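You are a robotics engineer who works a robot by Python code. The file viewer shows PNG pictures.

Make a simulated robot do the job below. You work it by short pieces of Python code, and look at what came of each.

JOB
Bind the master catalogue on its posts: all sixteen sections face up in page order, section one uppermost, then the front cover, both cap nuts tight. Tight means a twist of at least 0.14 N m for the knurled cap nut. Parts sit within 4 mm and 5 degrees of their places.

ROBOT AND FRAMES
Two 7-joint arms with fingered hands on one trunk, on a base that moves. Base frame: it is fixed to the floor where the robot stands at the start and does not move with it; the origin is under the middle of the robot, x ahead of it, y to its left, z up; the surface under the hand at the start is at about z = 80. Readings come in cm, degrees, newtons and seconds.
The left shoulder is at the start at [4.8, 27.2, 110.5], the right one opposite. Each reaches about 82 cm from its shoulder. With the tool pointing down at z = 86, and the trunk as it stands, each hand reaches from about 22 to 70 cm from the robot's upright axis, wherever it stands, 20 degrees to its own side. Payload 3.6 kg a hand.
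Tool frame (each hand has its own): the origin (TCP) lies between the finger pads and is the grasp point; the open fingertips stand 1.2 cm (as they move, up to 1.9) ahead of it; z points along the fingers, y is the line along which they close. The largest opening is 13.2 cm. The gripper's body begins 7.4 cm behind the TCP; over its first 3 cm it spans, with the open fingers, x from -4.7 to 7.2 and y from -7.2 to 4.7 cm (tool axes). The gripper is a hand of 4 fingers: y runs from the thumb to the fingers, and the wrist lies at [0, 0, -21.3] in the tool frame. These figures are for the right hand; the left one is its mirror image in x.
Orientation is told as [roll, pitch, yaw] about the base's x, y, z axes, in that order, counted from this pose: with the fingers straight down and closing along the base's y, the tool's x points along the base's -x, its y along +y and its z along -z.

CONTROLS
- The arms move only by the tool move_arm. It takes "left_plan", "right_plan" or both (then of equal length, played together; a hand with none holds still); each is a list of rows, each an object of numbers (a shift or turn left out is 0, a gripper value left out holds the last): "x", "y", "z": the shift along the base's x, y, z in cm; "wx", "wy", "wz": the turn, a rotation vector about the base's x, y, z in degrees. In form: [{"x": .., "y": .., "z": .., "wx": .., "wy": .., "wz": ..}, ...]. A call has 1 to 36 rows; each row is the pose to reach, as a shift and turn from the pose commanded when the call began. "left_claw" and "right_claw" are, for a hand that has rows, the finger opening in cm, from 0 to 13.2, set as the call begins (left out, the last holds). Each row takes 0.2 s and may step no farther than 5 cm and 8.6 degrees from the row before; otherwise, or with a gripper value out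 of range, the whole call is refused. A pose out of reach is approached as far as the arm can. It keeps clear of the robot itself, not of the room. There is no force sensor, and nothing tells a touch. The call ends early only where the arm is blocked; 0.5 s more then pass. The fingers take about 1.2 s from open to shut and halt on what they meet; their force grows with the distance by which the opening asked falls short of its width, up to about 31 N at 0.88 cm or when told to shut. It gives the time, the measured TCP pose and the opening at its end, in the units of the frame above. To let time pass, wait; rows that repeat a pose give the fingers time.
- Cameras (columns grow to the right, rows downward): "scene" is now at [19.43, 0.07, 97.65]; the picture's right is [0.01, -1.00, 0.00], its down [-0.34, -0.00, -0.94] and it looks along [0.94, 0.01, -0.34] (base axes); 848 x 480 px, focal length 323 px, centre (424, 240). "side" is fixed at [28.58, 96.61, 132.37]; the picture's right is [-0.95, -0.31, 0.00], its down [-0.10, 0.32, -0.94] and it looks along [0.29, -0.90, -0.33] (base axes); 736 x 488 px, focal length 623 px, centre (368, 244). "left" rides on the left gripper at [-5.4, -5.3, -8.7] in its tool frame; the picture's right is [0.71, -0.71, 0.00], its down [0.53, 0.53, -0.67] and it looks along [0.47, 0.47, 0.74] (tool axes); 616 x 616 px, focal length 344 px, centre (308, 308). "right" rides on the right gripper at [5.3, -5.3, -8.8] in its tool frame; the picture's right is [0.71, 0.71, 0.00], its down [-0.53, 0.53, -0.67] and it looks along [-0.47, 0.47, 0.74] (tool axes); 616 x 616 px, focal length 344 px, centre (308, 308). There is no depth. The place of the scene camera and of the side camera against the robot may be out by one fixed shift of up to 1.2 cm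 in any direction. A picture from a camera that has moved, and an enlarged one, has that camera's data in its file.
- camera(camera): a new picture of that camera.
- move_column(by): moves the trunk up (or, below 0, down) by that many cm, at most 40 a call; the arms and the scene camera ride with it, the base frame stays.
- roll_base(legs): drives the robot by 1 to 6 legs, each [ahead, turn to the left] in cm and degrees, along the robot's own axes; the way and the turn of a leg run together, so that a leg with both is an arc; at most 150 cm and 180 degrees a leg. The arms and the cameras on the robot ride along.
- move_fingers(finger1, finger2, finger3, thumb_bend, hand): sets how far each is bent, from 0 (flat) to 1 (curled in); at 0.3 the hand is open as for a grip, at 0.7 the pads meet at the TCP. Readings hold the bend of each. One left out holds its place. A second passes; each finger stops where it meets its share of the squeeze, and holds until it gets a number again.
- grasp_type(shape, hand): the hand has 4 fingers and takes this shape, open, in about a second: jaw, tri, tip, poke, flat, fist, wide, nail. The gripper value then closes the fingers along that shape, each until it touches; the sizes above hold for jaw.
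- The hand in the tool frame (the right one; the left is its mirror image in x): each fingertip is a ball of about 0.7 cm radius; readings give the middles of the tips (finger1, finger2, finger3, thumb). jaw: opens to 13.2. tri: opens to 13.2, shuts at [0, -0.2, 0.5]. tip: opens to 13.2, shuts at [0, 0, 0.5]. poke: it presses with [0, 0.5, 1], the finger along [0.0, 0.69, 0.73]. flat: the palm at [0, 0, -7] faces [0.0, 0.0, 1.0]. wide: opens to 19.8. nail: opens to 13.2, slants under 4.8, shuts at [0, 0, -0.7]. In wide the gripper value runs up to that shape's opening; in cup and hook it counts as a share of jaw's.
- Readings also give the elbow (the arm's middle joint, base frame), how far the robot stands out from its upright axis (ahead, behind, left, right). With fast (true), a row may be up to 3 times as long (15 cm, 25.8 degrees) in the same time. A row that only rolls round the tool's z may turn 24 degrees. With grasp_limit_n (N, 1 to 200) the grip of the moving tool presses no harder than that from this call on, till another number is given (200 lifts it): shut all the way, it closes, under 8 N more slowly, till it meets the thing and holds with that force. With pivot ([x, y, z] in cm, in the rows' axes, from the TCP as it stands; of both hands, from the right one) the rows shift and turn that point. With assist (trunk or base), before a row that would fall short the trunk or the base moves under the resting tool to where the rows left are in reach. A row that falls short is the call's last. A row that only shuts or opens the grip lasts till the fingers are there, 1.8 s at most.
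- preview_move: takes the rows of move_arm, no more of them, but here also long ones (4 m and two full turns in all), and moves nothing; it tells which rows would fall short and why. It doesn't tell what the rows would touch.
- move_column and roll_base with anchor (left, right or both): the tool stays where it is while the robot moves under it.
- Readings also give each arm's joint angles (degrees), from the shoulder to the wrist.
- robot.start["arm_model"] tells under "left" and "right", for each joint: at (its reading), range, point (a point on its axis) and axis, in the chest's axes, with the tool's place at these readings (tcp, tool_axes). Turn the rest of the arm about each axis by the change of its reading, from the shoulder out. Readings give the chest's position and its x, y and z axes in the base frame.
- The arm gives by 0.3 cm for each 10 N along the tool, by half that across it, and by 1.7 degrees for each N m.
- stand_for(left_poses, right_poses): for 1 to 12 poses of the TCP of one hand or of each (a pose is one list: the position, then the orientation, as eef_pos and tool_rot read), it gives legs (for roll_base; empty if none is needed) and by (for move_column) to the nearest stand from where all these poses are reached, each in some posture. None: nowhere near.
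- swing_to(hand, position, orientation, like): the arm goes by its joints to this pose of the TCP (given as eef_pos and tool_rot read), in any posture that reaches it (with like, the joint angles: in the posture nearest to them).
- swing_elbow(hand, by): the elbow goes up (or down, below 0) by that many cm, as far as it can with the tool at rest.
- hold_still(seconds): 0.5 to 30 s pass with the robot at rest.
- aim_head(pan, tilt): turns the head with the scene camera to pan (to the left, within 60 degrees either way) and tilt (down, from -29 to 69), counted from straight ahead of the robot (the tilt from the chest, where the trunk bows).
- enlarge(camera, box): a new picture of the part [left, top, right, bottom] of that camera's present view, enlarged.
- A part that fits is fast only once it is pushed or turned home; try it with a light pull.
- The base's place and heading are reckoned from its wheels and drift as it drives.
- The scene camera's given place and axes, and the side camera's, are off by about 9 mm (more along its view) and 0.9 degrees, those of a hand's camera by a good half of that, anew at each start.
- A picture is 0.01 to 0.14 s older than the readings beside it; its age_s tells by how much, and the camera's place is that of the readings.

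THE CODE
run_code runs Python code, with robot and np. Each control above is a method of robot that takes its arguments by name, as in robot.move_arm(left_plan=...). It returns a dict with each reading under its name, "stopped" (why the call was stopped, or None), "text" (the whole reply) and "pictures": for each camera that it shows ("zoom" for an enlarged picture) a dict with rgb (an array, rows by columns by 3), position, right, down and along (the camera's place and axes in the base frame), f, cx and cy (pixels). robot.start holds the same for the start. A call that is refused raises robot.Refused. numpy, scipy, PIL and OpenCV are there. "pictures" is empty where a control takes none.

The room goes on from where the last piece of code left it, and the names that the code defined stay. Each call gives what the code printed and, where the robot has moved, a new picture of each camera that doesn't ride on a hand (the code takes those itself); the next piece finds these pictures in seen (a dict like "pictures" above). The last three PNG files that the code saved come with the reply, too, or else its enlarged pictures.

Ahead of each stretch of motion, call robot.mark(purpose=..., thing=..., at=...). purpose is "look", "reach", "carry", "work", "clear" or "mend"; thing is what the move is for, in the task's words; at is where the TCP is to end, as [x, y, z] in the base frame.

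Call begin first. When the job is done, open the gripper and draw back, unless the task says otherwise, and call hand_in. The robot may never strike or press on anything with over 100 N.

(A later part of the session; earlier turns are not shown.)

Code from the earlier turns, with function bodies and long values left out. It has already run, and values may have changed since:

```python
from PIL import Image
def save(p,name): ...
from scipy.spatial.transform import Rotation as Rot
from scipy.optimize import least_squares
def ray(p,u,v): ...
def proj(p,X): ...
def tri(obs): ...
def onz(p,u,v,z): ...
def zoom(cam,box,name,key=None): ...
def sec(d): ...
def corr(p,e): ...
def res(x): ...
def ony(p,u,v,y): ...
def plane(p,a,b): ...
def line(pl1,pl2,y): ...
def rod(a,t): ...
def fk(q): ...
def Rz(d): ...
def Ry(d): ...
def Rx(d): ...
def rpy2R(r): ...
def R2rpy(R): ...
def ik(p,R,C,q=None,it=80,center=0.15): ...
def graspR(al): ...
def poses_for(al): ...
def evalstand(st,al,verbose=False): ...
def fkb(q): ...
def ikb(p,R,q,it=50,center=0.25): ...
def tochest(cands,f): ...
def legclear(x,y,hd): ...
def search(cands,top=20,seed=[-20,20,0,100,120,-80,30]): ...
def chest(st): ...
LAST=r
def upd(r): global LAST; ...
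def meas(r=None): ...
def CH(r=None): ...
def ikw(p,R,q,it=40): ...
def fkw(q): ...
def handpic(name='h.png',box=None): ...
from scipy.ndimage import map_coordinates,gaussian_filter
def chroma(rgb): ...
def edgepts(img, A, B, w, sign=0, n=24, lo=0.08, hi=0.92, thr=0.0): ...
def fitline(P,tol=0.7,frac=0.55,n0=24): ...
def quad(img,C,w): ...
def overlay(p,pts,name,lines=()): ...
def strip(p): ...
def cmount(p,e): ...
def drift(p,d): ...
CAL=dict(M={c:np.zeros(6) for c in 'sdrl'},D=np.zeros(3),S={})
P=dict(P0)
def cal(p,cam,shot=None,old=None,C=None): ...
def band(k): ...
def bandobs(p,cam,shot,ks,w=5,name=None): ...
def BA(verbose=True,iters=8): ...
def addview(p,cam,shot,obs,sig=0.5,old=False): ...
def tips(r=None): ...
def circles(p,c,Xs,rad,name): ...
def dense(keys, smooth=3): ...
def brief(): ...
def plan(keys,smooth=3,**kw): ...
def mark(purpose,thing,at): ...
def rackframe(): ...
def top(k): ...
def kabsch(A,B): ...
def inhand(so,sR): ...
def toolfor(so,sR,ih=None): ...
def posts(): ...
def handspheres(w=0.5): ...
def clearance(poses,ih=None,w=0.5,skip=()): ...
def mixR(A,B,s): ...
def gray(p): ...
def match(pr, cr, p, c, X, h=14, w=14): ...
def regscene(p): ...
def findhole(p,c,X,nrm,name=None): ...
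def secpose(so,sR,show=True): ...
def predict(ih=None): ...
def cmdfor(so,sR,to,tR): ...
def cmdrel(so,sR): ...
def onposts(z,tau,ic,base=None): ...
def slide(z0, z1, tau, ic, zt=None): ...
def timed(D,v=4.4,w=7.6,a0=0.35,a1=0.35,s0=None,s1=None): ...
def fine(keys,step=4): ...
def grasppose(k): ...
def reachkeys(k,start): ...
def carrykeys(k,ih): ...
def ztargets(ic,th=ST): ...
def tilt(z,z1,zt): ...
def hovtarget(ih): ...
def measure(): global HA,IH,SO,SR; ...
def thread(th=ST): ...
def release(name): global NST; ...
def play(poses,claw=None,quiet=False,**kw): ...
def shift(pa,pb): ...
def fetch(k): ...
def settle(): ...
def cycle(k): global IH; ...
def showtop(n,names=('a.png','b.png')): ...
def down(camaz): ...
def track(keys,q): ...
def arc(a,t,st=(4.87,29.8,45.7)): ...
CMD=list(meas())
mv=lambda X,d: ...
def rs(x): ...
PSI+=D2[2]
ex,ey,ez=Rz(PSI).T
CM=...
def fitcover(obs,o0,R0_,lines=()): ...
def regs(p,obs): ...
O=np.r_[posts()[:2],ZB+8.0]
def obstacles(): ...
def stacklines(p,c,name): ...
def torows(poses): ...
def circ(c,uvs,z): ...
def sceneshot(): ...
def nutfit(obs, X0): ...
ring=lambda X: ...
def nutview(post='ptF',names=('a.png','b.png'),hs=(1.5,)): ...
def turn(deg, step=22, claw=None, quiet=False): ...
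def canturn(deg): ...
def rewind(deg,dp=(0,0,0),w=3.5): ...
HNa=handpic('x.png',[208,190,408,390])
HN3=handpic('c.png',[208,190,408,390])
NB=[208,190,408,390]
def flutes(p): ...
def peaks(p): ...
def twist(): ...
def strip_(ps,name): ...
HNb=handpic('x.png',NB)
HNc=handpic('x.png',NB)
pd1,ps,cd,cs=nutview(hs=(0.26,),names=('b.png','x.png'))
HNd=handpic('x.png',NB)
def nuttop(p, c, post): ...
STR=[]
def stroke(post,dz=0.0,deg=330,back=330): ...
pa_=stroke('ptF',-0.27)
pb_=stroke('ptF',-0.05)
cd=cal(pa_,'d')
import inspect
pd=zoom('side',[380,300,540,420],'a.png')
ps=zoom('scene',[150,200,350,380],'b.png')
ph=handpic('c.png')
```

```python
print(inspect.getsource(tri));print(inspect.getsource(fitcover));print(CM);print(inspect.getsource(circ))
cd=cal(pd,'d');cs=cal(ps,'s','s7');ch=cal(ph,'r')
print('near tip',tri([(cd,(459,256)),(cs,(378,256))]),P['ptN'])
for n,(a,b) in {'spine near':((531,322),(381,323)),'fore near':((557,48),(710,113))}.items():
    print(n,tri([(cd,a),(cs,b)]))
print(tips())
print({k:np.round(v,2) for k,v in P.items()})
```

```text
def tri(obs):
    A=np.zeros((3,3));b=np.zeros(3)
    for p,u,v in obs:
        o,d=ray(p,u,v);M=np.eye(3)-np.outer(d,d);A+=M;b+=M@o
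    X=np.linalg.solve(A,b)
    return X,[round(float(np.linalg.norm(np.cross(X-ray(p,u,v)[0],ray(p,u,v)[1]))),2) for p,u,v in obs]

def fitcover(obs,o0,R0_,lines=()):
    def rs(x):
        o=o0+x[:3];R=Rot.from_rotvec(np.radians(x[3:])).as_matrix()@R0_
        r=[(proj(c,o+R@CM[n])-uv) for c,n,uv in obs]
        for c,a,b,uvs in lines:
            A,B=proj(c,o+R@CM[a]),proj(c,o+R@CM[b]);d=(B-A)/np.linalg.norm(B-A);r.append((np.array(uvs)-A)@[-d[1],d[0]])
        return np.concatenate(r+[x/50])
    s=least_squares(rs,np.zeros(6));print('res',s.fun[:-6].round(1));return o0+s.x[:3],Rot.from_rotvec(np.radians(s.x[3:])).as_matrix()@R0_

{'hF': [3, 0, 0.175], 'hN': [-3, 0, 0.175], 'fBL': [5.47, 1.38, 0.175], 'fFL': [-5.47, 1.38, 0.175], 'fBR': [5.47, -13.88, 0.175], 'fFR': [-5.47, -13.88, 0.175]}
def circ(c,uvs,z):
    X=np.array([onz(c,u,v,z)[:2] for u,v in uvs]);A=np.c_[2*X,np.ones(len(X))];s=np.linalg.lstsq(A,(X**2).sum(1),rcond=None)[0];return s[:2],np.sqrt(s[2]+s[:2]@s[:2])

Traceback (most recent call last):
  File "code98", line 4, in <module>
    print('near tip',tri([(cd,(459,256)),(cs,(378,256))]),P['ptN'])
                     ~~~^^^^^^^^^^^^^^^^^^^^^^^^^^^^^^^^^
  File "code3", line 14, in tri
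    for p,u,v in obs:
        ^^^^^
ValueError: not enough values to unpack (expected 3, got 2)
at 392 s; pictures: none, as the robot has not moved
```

```python
print('near tip',tri([(cd,459,256),(cs,378,256)]),P['ptN'])
o,Rc=fitcover([(cd,'fFL',(531,322)),(cs,'fFL',(381,323)),(cd,'fFR',(557,48)),(cs,'fFR',(710,113)),(cd,'fBL',(177,283)),(cd,'hN',(454,285)),(cs,'hN',(388,268))],O+0.15*ez,Rz(PSI))
print(o,O,np.degrees(Rot.from_matrix(Rz(PSI).T@Rc).as_rotvec()))
print(tips())
print({k:np.round(v,2) for k,v in P.items()})
```

```text
near tip (array([35.7 , 26.93, 91.41]), [0.03, 0.03]) [35.66 25.7  91.31]
res [ 1.3 -0.7 -3.7  7.  -0.2  0.7  2.5 -2.4 -2.8  0.1 -0.9 -0.7  3.7 -2.8]
[38.84 27.03 90.09] [38.66 25.93 89.97] [-7.46  1.57  0.32]
[[42.53 26.03 90.86]
 [41.92 25.78 90.97]
 [41.74 25.97 90.91]
 [42.04 28.98 90.16]]
{'01L': array([60.64, 11.68, 95.93]), '01R': array([61.4 ,  1.32, 95.96]), '02L': array([ 65.48,  24.73, 100.11]), '02R': array([ 66.24,  14.34, 100.14]), '03L': array([ 75.09,  50.83, 108.51]), '03R': array([ 75.92,  40.42, 108.5 ]), '04L': array([58.65, 37.01, 95.97]), '04R': array([59.48, 26.49, 95.93]), '05L': array([ 77.05,  25.68, 108.52]), '05R': array([ 77.9 ,  15.23, 108.5 ]), '06L': array([ 70.27,  37.78, 104.32]), '06R': array([ 71.09,  27.39, 104.3 ]), '07L': array([ 63.49,  49.91, 100.12]), '07R': array([ 64.28,  39.51, 100.13]), '08L': array([ 77.94,  13.03, 108.55]), '08R': array([ 78.87,   2.57, 108.51]), '09L': array([ 66.45,  12.12, 100.1 ]), '09R': array([ 67.31,   1.73, 100.08]), '10L': array([ 71.27,  25.18, 104.31]), '10R': array([ 72.09,  14.8 , 104.31]), '11L': array([57.68, 49.42, 95.88]), '11R': array([58.49, 39.09, 95.91]), '12L': array([ 76.06,  38.23, 108.5 ]), '12R': array([ 76.88,  27.84, 108.5 ]), '13L': array([ 69.28,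  50.37, 104.31]), '13R': array([ 70.11,  39.97, 104.31]), '14L': array([59.66, 24.26, 95.91]), '14R': array([60.49, 13.89, 95.91]), '15L': array([ 72.29,  12.56, 104.3 ]), '15R': array([ 73.09,   2.2 , 104.3 ]), '16L': array([ 64.48,  37.3 , 100.11]), '16R': array([ 65.31,  26.94, 100.1 ]), 'cBL': array([43.93, 27.75, 81.93]), 'cBR': array([45.16, 12.57, 81.92]), 'cFL': array([33.07, 26.87, 81.97]), 'cFR': array([34.27, 11.66, 81.96]), 'fBL': array([46.55, -5.22, 83.34]), 'fBR': array([ 47.83, -20.51,  83.29]), 'fFL': array([35.71, -6.07, 83.4 ]), 'fFR': array([ 36.9 , -21.25,  83.4 ]), 'hF': array([44.25, -6.78, 83.36]), 'hN': array([38.26, -7.28, 83.36]), 'nL': array([51.51, -9.29, 82.41]), 'nR': array([ 50.9 , -14.62,  82.41]), 'pbF': array([41.62, 26.16, 81.97]), 'pbN': array([35.61, 25.69, 81.98]), 'ptF': array([41.66, 26.16, 91.29]), 'ptN': array([35.66, 25.7 , 91.31]), 'sBL': array([45.56, 30.  , 81.97]), 'sBR': array([47.09, 10.6 , 81.97]), 'sFL': array([31.16, 28.86, 81.98]), 'sFR': array([32.71,  9.47, 82.01]), '03Rb': array([ 75.86,  40.42, 104.72]), '03Lb': array([ 75.03,  50.8 , 104.73]), '04Rb': array([59.48, 26.49, 92.09]), '04Lb': array([58.66, 36.83, 92.1 ]), '06Rb': array([ 71.01,  27.4 , 100.55]), '06Lb': array([ 70.23,  37.75, 100.53]), '07Rb': array([64.29, 39.52, 96.3 ]), '07Lb': array([63.48, 49.89, 96.3 ]), '11Rb': array([58.49, 39.06, 92.11]), '11Lb': array([57.66, 49.44, 92.12]), '12Rb': array([ 76.83,  27.85, 104.7 ]), '12Lb': array([ 75.97,  38.2 , 104.75]), '13Rb': array([ 70.08,  39.97, 100.5 ]), '13Lb': array([ 69.21,  50.34, 100.55]), '16Rb': array([65.27, 26.95, 96.31]), '16Lb': array([64.45, 37.29, 96.34]), '01Rb': array([61.51,  1.24, 92.07]), '01Lb': array([60.7 , 11.64, 92.05]), '02Rb': array([66.31, 14.31, 96.28]), '02Lb': array([65.44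, 24.73, 96.3 ]), '05Rb': array([ 77.89,  15.23, 104.7 ]), '05Lb': array([ 77.28,  25.35, 104.63]), '08Lb': array([ 78.08,  13.04, 104.69]), '09Rb': array([67.28,  1.74, 96.32]), '09Lb': array([66.44, 12.12, 96.33]), '10Rb': array([ 72.14,  14.77, 100.49]), '10Lb': array([ 71.27,  25.18, 100.51]), '14Rb': array([60.6 , 13.82, 92.02]), '14Lb': array([59.69, 24.25, 92.08]), '15Rb': array([ 73.05,   2.2 , 100.52]), '15Lb': array([ 72.24,  12.59, 100.51]), '08Rb': array([ 78.92,   2.62, 104.68])}
at 392 s; pictures: none, as the robot has not moved
```

```python
p,R=CMD;p2=p-1.3*ey-0.25*ez
mark('mend','binder: ease it back flat',p2)
u=np.array([.08,.22,.4,.58,.76,.9,1.0])
play([(p+(p2-p)*t,R.copy()) for t in u])
print(LAST['right_fingertips'])
pd=zoom('side',[380,300,540,420],'a.png');ps=zoom('scene',[150,200,350,380],'b.png');ph=handpic('c.png')
```

```text
t 393.9 p [41.89 25.06 90.59] err [-0.37 -0.24 -0.32] [0.5 0.6 0.5] w 3.33 q [19.7, -5.4, -5.3, 86.7, -1.8, -105.9, 127.9] stop None
[[0.69, 0.05, -0.05], [-0.04, 0.23, -0.21], [-0.22, 0.04, -0.15], [0.08, -2.9, 0.36]]
at 394 s; pictures: scene, side, a.png, b.png, c.png
```

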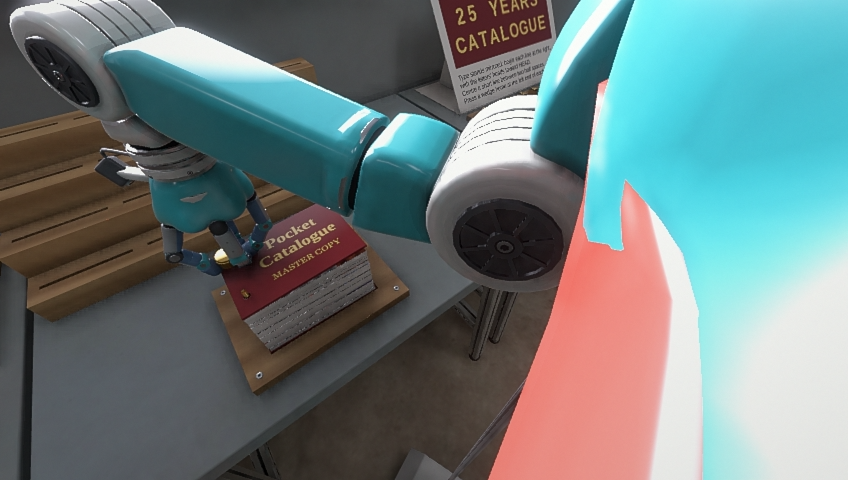

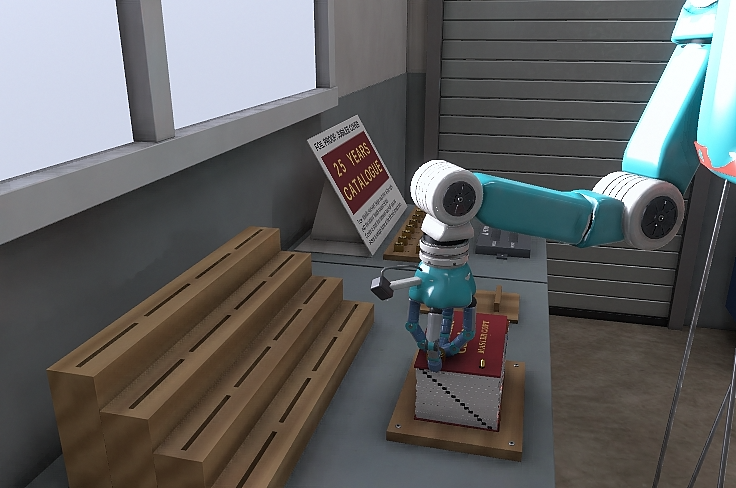

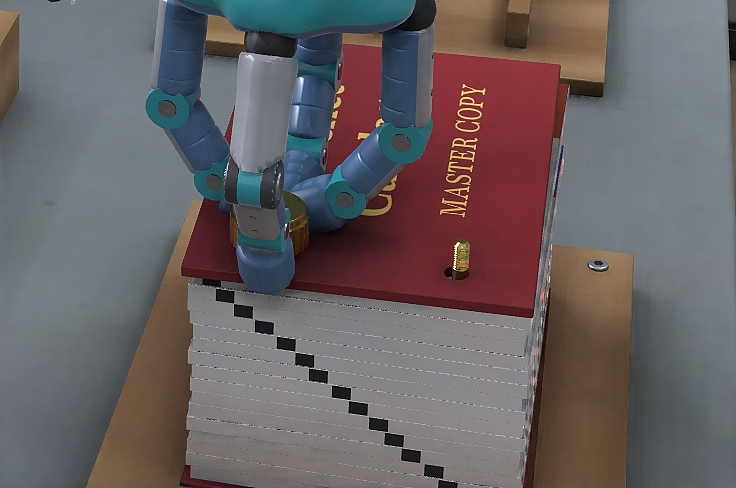

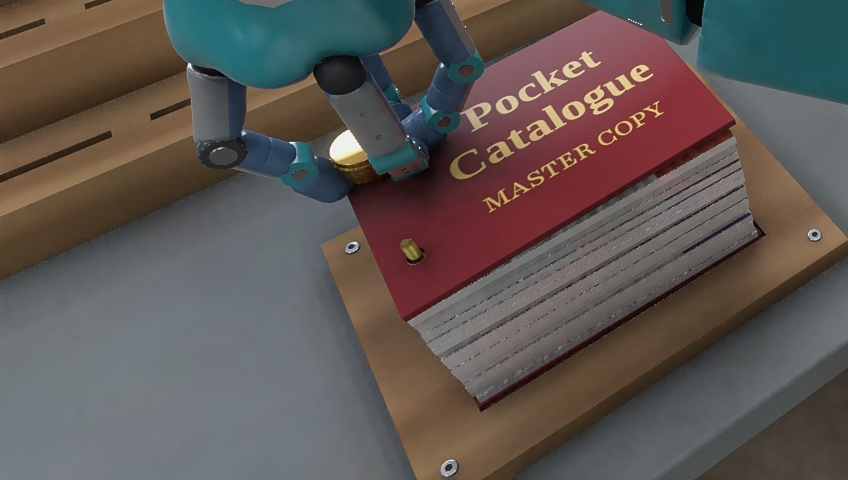

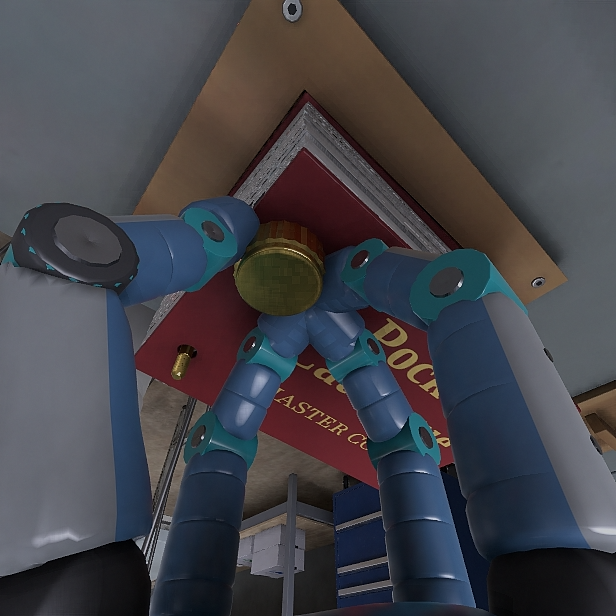

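```python
cd=cal(pd,'d');cs=cal(ps,'s','s7');ch=cal(ph,'r')
print('near tip',tri([(cd,461,242),(cs,406,243)]),P['ptN'])
o,Rc=fitcover([(cd,'fFL',(533,308)),(cs,'fFL',(403,314)),(cd,'fFR',(560,65)),(cs,'fFR',(735,125)),(cd,'fBL',(182,268)),(cd,'hN',(456,272)),(cs,'hN',(415,255))],O+0.15*ez,Rz(PSI))
print(o,O,np.degrees(Rot.from_matrix(Rz(PSI).T@Rc).as_rotvec()))
print(tips())
pd=zoom('side',[400,380,520,460],'a.png');ps=zoom('scene',[230,300,330,370],'b.png');ps2=zoom('scene',[320,260,400,320],'c.png')
```

```text
near tip (array([35.79, 25.93, 91.32]), [0.04, 0.04]) [35.66 25.7  91.31]
res [ 0.9 -1.2 -2.1  2.9  1.1  2.3  2.5 -4.9 -2.1 -0.3 -0.1  1.   1.1 -0.3]
[38.89 26.13 89.98] [38.66 25.93 89.97] [-3.09  1.62 -0.35]
[[42.58 25.01 90.63]
 [41.85 24.83 90.8 ]
 [41.67 25.02 90.74]
 [41.97 27.96 90.25]]
at 394 s; pictures: a.png, b.png, c.png
```

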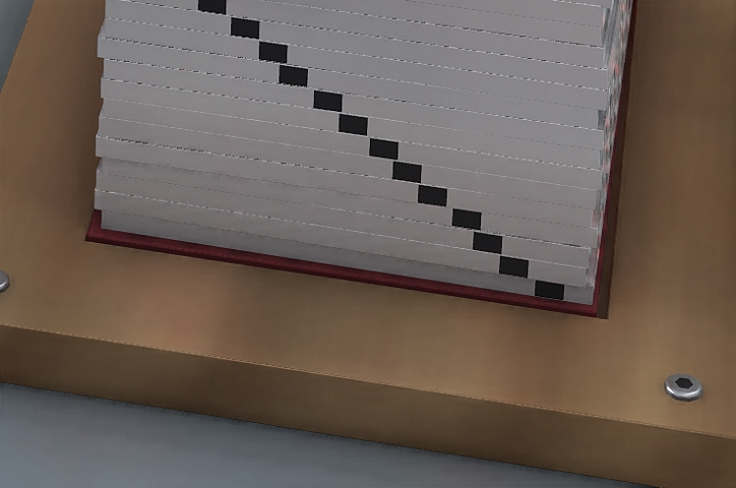

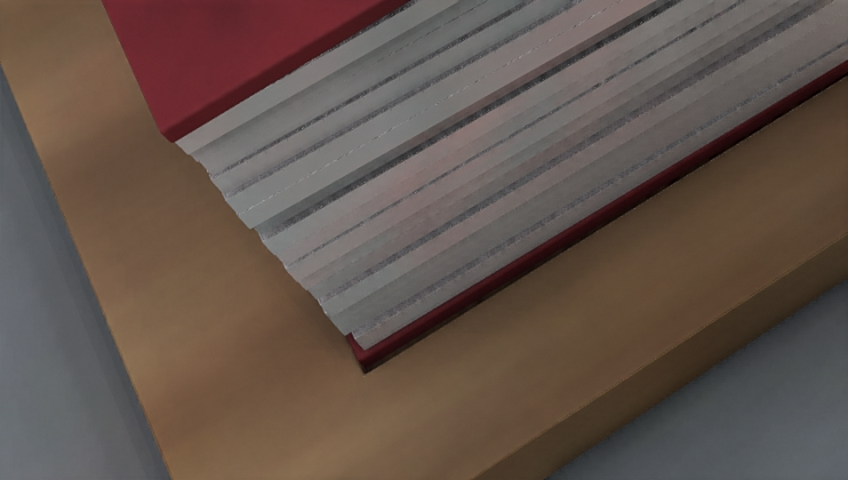

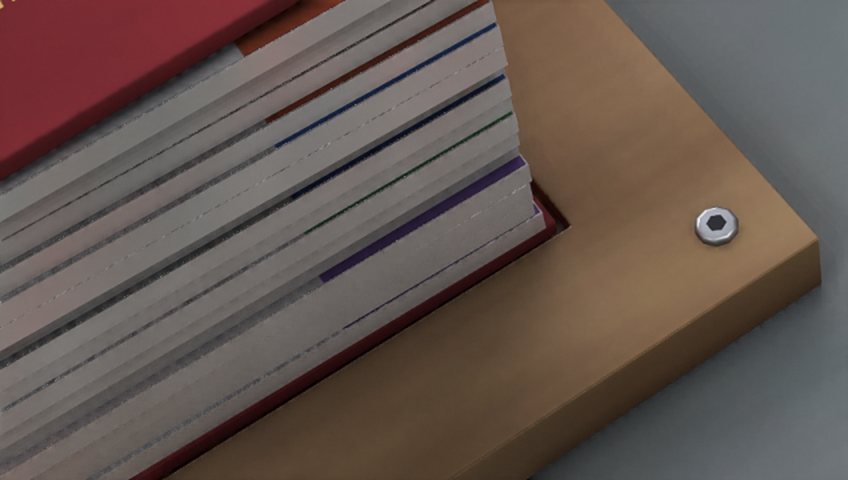

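```python
p,R=CMD;p2=np.array([42.16,26.59,91.7])
mark('mend','cap nut: let go and centre the hand over it again',p2)
pa=p+0.2*ez
play([(p-0.1*ez,R.copy()),(p.copy(),R.copy()),(pa,R.copy()),(pa+(p2-pa)*[.3,.3,.5],R.copy()),(pa+(p2-pa)*[.7,.7,.85],R.copy()),(p2,R.copy())],claw=5.2)
print(LAST['right_fingertips'])
pd=zoom('side',[380,300,540,420],'a.png');ps=zoom('scene',[150,200,350,380],'b.png');ph=handpic('c.png')
```

```text
t 395.6 p [42.07 26.39 91.68] err [-0.09 -0.2  -0.02] [-0.1   0.1   0.01] w 5.34 q [22.0, -6.5, -5.6, 85.7, -3.1, -107.1, 129.6] stop None
[[3.19, 0.0, 0.43], [0.03, 3.26, 0.54], [-3.32, 0.02, 0.47], [0.03, -3.34, 0.56]]
at 396 s; pictures: scene, side, a.png, b.png, c.png
```

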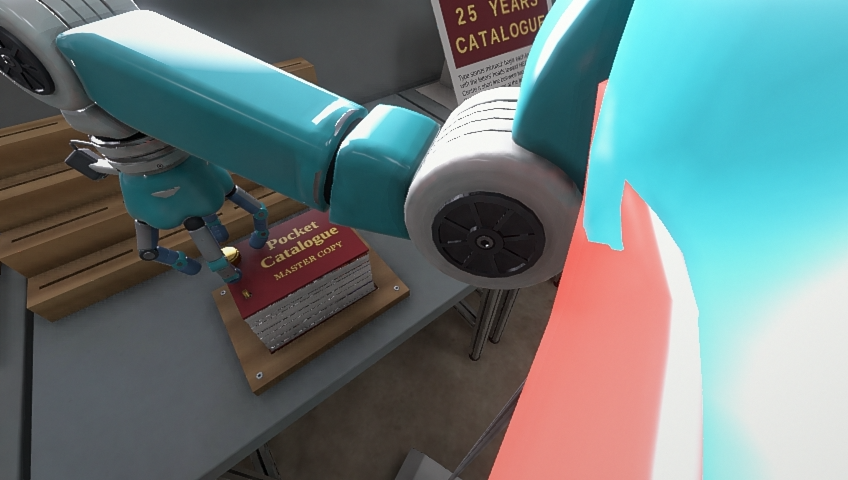

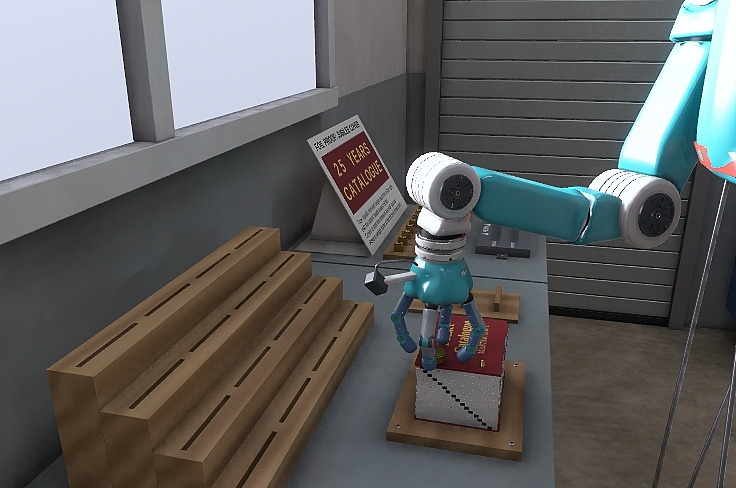

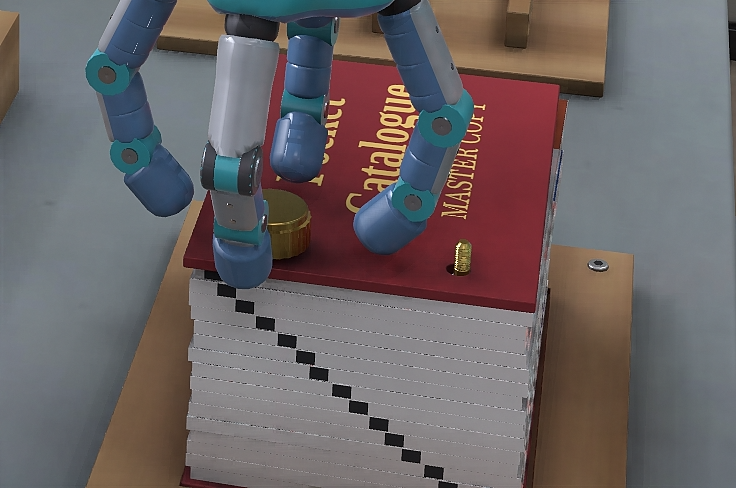

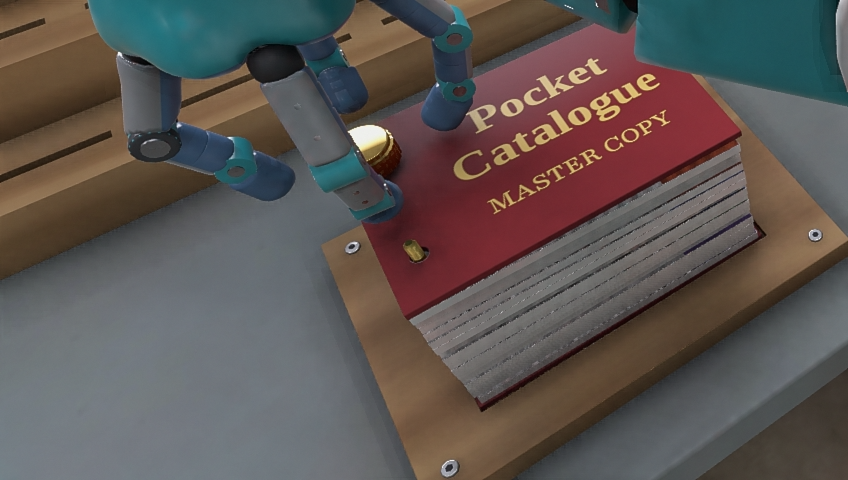

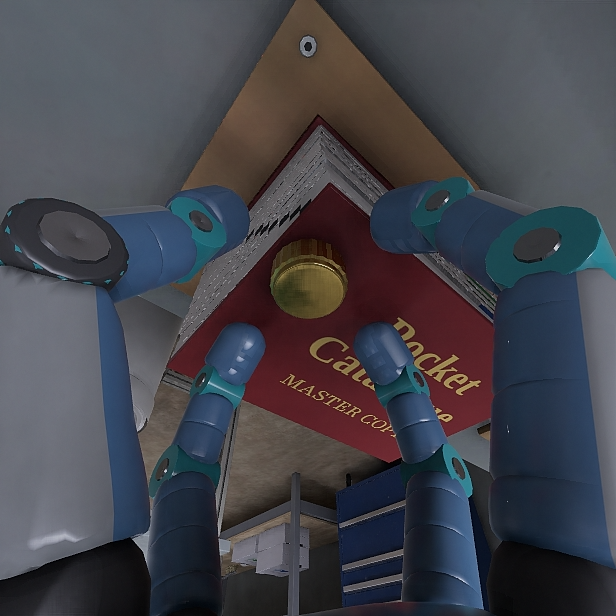

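```python
cd=cal(pd,'d');cs=cal(ps,'s','s7');ch=cal(ph,'r')
print('near tip',tri([(cd,463,241),(cs,410,243)]),P['ptN'])
o,Rc=fitcover([(cd,'fFL',(535,303)),(cs,'fFL',(409,312)),(cd,'fFR',(560,85)),(cs,'fFR',(741,134)),(cd,'fBL',(184,260)),(cd,'hN',(458,269)),(cs,'hN',(418,254))],O+0.15*ez,Rz(PSI))
print(o,O,np.degrees(Rot.from_matrix(Rz(PSI).T@Rc).as_rotvec()))
pd,ps,cd,cs=nutview('ptF',hs=(0.26,));print(nuttop(pd,cd,'ptF'))
h=handpic('c.png',[240,210,380,350])
```

```text
near tip (array([35.74, 25.82, 91.3 ]), [0.04, 0.04]) [35.66 25.7  91.31]
res [ 1.1 -0.9 -3.7  2.9 -0.1  1.4  3.1 -3.3 -1.8 -0.4 -0.1  0.9  2.5 -0.6]
[38.85 26.01 90.06] [38.66 25.93 89.97] [ 0.37  0.79 -0.15]
178
at 396 s; pictures: a.png, b.png, c.png
```

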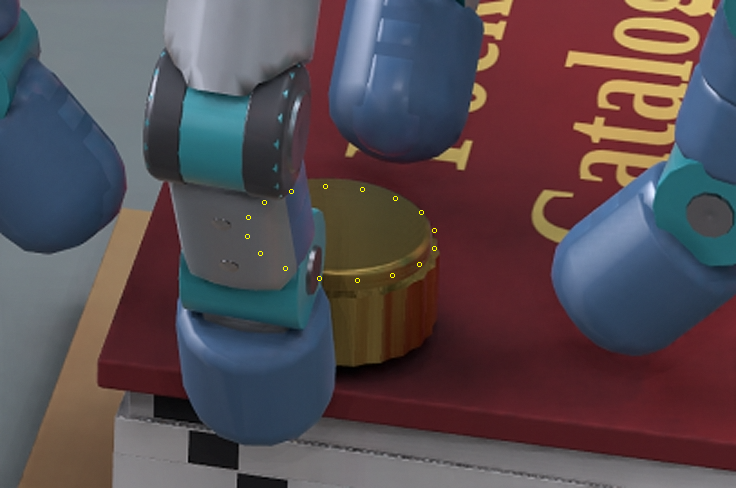

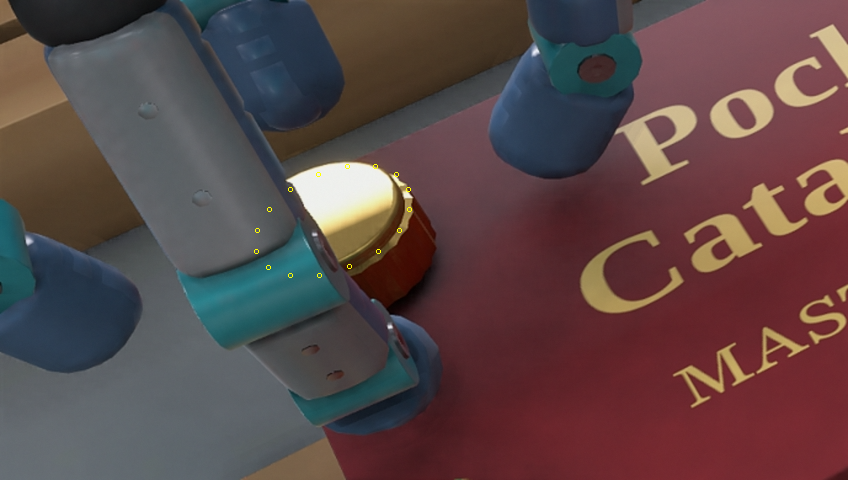

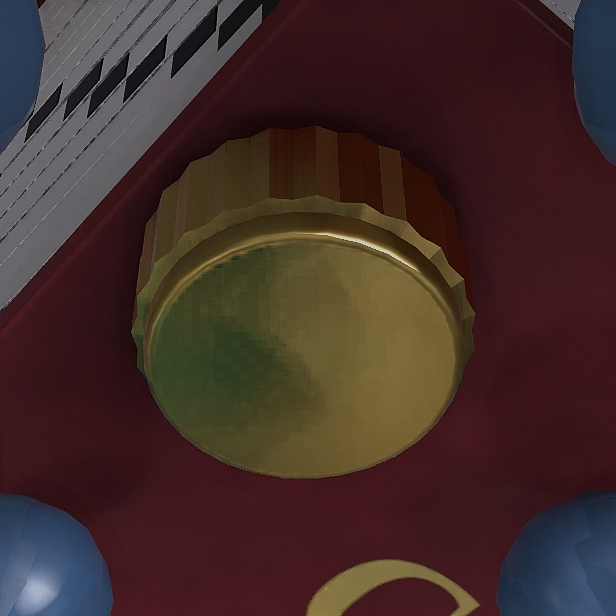

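```python
c=cal(h,'r');uv=[(150,355),(303,237),(457,345),(303,477),(190,273),(420,272),(195,438),(415,435)]
for z in(91.3,91.5,91.7,91.9):print(z,circ(c,uv,z))
print(meas()[0])
# nut held earlier, centred: same fit in the tool frame
print(len(STR))
for i in range(len(STR)): print(i,np.round(STR[i]['position'],2))
strip_(STR[-10:],'a.png')
```

```text
91.3 (array([41.95, 26.55]), np.float64(1.1626847098890232))
91.5 (array([42.06, 26.67]), np.float64(1.1363724418655028))
91.7 (array([42.18, 26.79]), np.float64(1.1100601738405547))
91.9 (array([42.29, 26.91]), np.float64(1.083747905816592))
[42.07 26.39 91.68]
4
0 [49.45 28.3  99.89]
1 [47.44 31.64 99.76]
2 [49.37 28.28 99.99]
3 [47.2  31.32 99.34]
at 396 s; pictures: a.png
```

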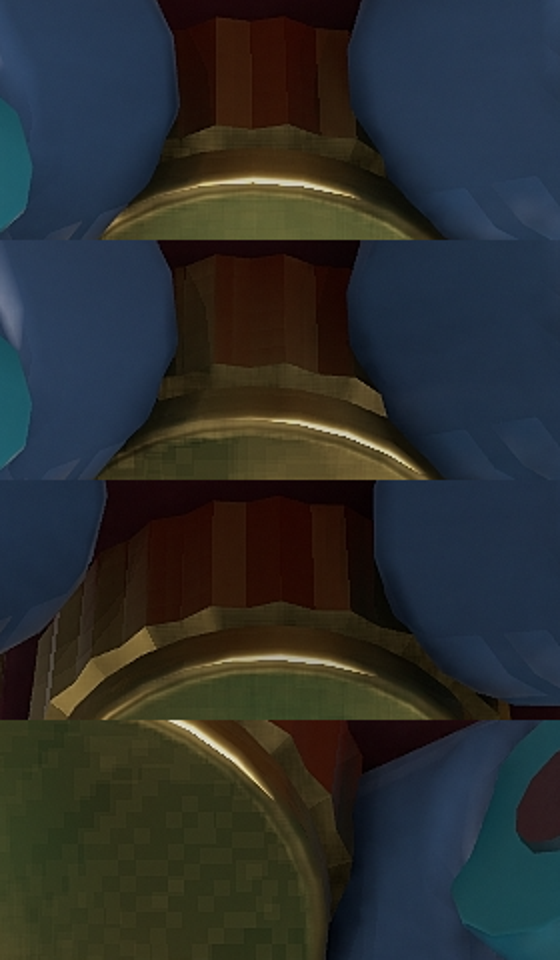

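```python
save(STR[0],'a.png');save(STR[1],'b.png');save(STR[2],'c.png')
print(CAL['M']['r'])
```

```text
[-0.37  0.06  0.5   0.08  0.33  0.09]
at 396 s; pictures: a.png, b.png, c.png
```

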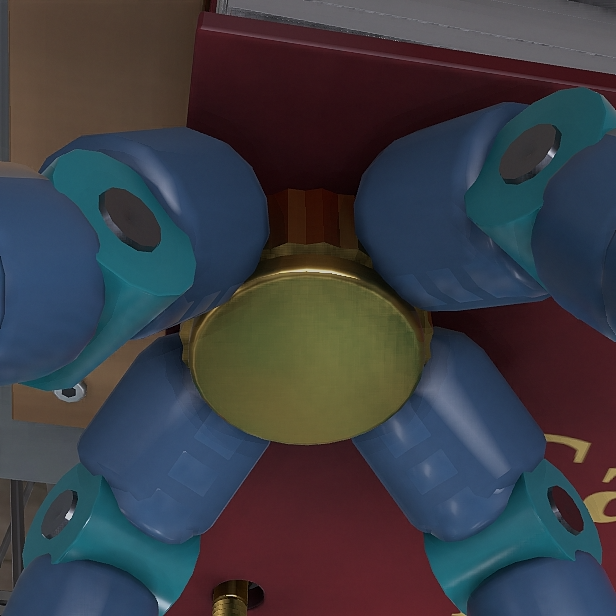

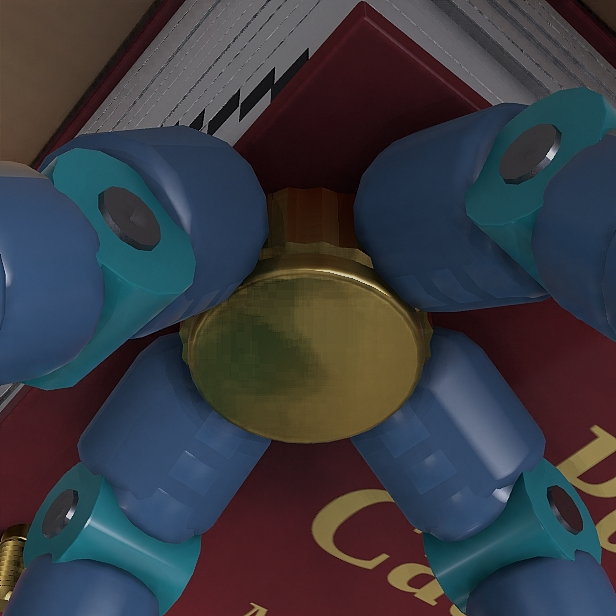

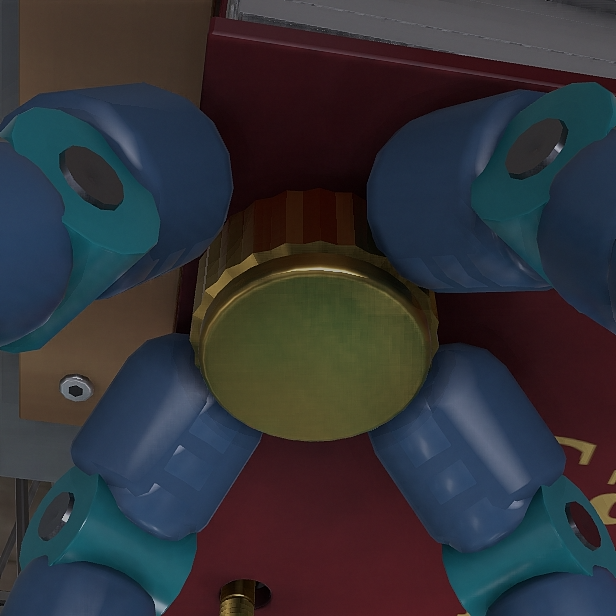

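```python
def nutfit(c,uv,r=1.12):
    zs=np.array([91.0,92.0]);a=[circ(c,uv,z) for z in zs];z=np.interp(-r,[-a[0][1],-a[1][1]],zs) if a[1][1]<=r<=a[0][1] else zs[0]+(r-a[0][1])/(a[1][1]-a[0][1])
    return np.r_[circ(c,uv,z)[0],z]
c1=cal(STR[1],'r');uv1=[(191,352),(305,274),(420,350),(305,443),(222,297),(390,297),(222,412),(392,410)]
c0=cal(STR[0],'r');uv0=[(192,354),(306,276),(420,352),(306,445),(223,299),(390,299),(223,413),(392,412)]
for z in(91.5,91.7,91.9):print(z,circ(c1,uv1,z),circ(c0,uv0,z),circ(c,uv,z))
```

```text
91.5 (array([41.79, 26.58]), np.float64(1.1517956063214878)) (array([42.03, 26.65]), np.float64(1.155681011491733)) (array([42.06, 26.67]), np.float64(1.1363724418655028))
91.7 (array([41.92, 26.7 ]), np.float64(1.1227484785688522)) (array([42.2, 26.7]), np.float64(1.126981976563802)) (array([42.18, 26.79]), np.float64(1.1100601738405547))
91.9 (array([42.05, 26.83]), np.float64(1.0937013508164666)) (array([42.38, 26.75]), np.float64(1.0982829416349518)) (array([42.29, 26.91]), np.float64(1.083747905816592))
at 396 s; pictures: none, as the robot has not moved
```

```python
tgt=np.array([42.2,26.68,91.52]);mark('reach','cap nut on the far post',tgt)
p,R=CMD;deg=330;n=int(np.ceil(deg/23+1));u=np.r_[.5,np.ones(n-2),.5];a=np.cumsum(u)/u.sum()
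rows=[(p+(tgt-p)*min(1,2*t),Rz(deg*t)@R) for t in a]
try: play(rows,claw=4.0)
except robot.Refused as e: print(e)
print(LAST['right_fingertips'])
pd,ps,cd,cs=nutview('ptF',hs=(0.26,));print(nuttop(pd,cd,'ptF'))
h=handpic('c.png',NB)
```

```text
t 399.2 p [42.12 26.51 91.51] err [-0.08 -0.17 -0.01] [ 0.12 -0.19  0.31] w 4.06 q [52.2, 35.2, -72.1, 86.9, 61.9, -76.4, -152.0] stop None
[[2.69, -0.04, 0.67], [-0.03, 2.74, 0.52], [-2.72, 0.01, 0.5], [0.0, -2.67, 0.45]]
179
at 399 s; pictures: scene, side, a.png, b.png, c.png
```

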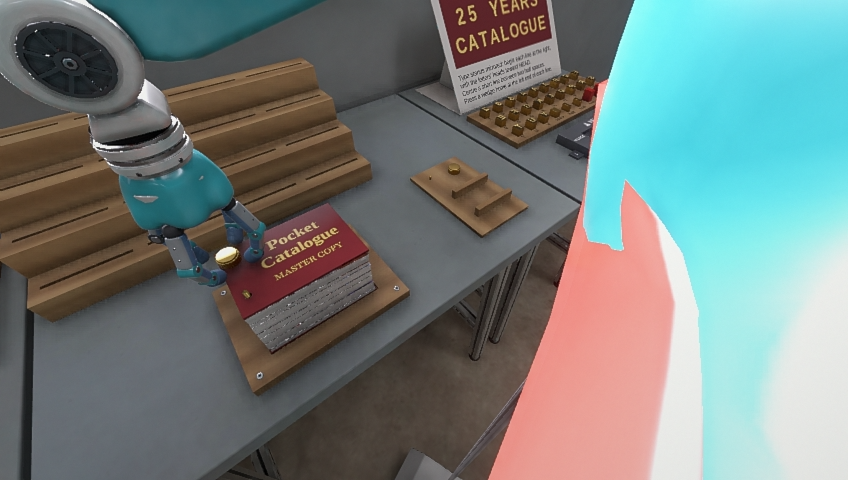

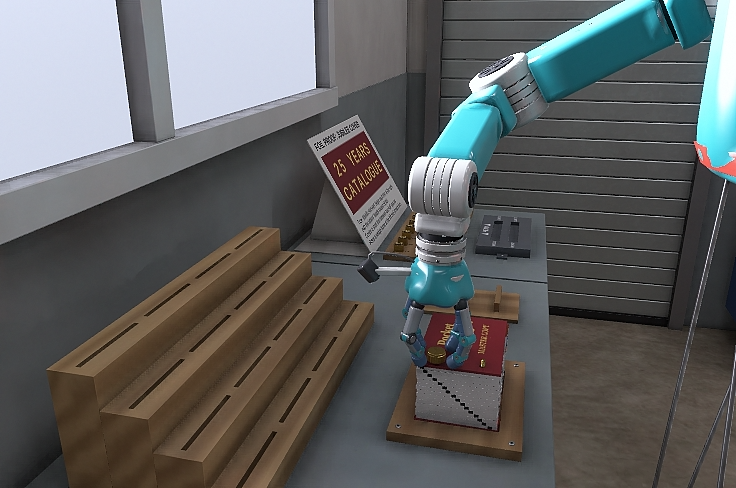

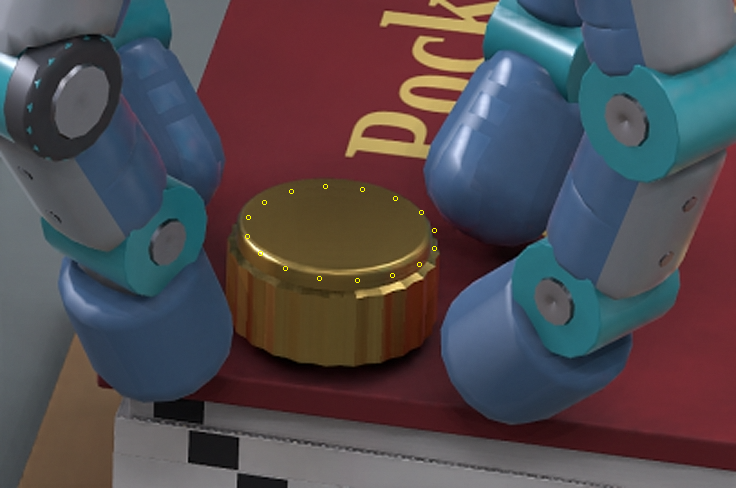

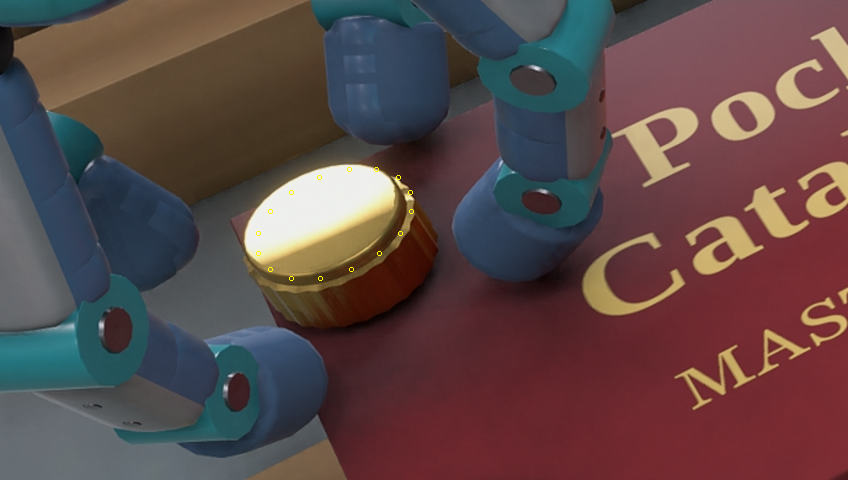

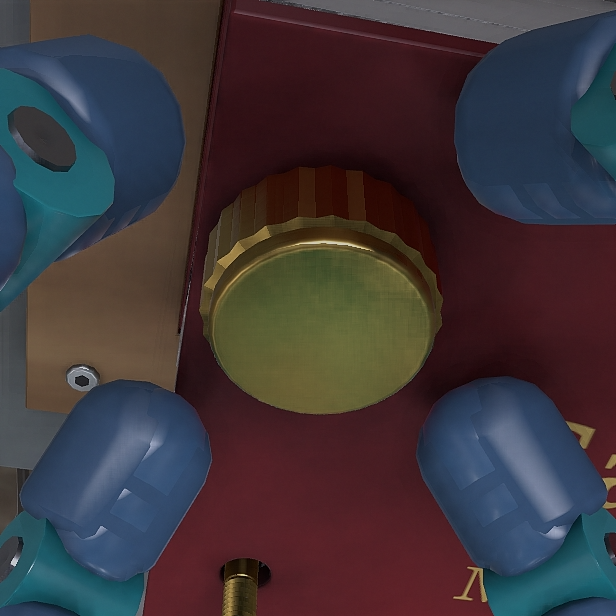

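```python
def nut3(obs,X0,r=1.12):
    def rs(x):
        return np.concatenate([[np.linalg.norm(onz(c,u,v,x[2])[:2]-x[:2])-x[3] for u,v in uv] for c,uv in obs])
    s=least_squares(rs,np.r_[X0,r]);return s.x,s.fun.std()
print(nut3([(cd,[(238,226),(431,228),(335,179),(335,270),(268,193),(402,194),(268,259),(402,260)]),(cs,[(245,240),(352,165),(398,200),(300,273),(280,188),(372,240),(260,266),(388,175)])],P['ptF']+0.3*ez),P['ptF'])
def grip(w=1.4,n=3):
    play([tuple(CMD)]*n,claw=w,quiet=True);T=np.array(LAST['right_fingertips']);rad=np.linalg.norm(T[:,:2],axis=1)
    print('t',LAST['t'],'grip',LAST['right_gripper_width'],'rad',rad.round(2),'tipz',T[:,2],'err',meas()[0]-CMD[0],'twist',twist());return rad
mark('work','cap nut on the far post: screw it down',CMD[0])
rad=grip();h0=handpic('a.png',NB)
```

```text
(array([41.72, 26.29, 91.71,  1.1 ]), np.float64(0.0351480125690684)) [41.66 26.16 91.29]
t 400.5 grip 2.55 rad [1.49 1.54 1.72 1.51] tipz [0.29 0.48 0.45 0.29] err [ 0.18 -0.36 -0.05] twist -0.19
at 401 s; pictures: scene, side, a.png
```

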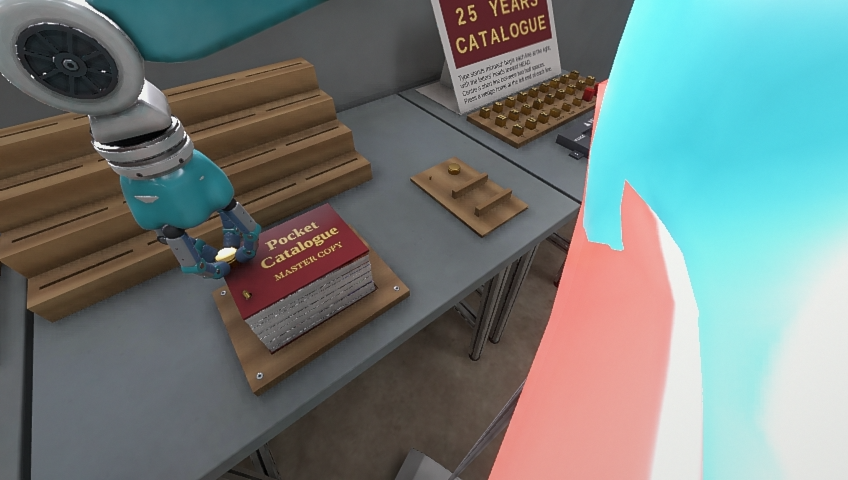

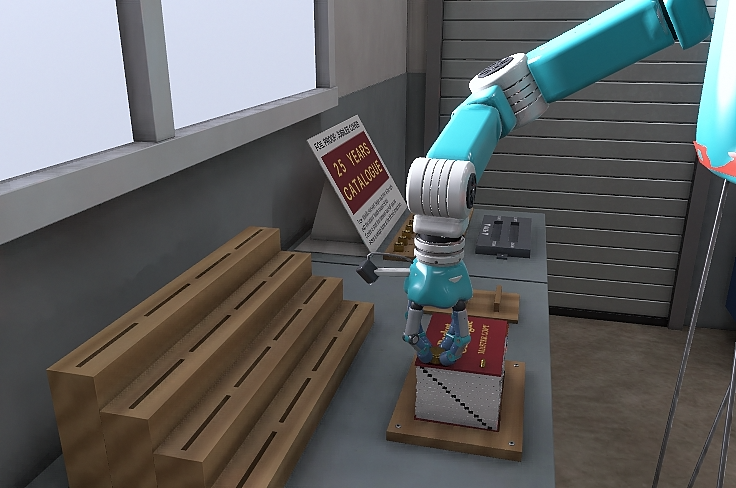

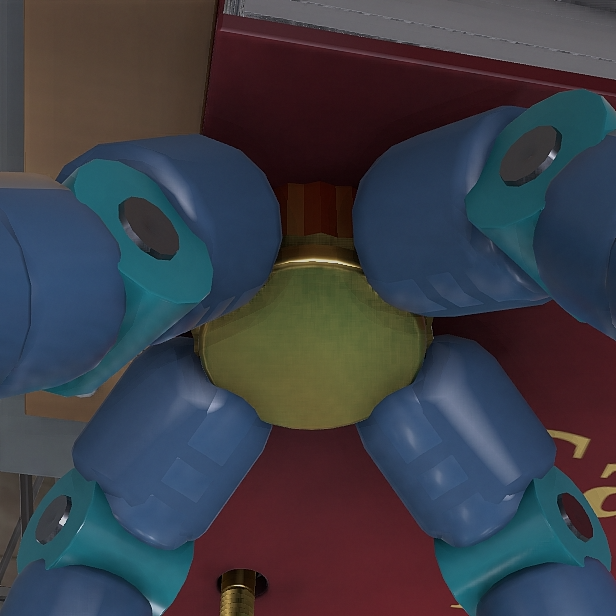

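```python
CMD[0]=CMD[0]+np.array([-0.085,-0.185,0])   # book-keeping: the free hand read this much off in both postures
def roll(deg,tgt=None,claw=None,step=23,lead=0,k=3):
    # deg>0 is clockwise seen from above
    p,R=CMD;tgt=p if tgt is None else np.array(tgt,float);n=max(2,int(np.ceil(abs(deg)/step+1)));u=np.r_[.5,np.ones(n-2),.5];a=np.cumsum(u)/u.sum()
    play([(p.copy(),R.copy())]*lead+[(p+(tgt-p)*min(1,k*t),Rz(-deg*t)@R) for t in a],claw=claw)
    T=np.array(LAST['right_fingertips']);print('rad',np.linalg.norm(T[:,:2],axis=1).round(2),'tipz',T[:,2])
roll(330,[42.25,26.38,91.47])
h1=handpic('c.png',NB);pd=zoom('side',[380,300,540,420],'a.png');ps=zoom('scene',[150,200,350,380],'b.png')
```

```text
t 404.4 p [42.18 26.98 92.31] err [-0.07  0.6   0.84] [ 0.6  -0.51 -0.09] w 1.35 q [22.4, -6.2, -6.4, 86.0, -2.2, -107.1, 130.5] stop None
rad [0.53 0.58 1.3  1.39] tipz [ 0.19 -0.71  0.53  0.53]
at 405 s; pictures: scene, side, c.png, a.png, b.png
```

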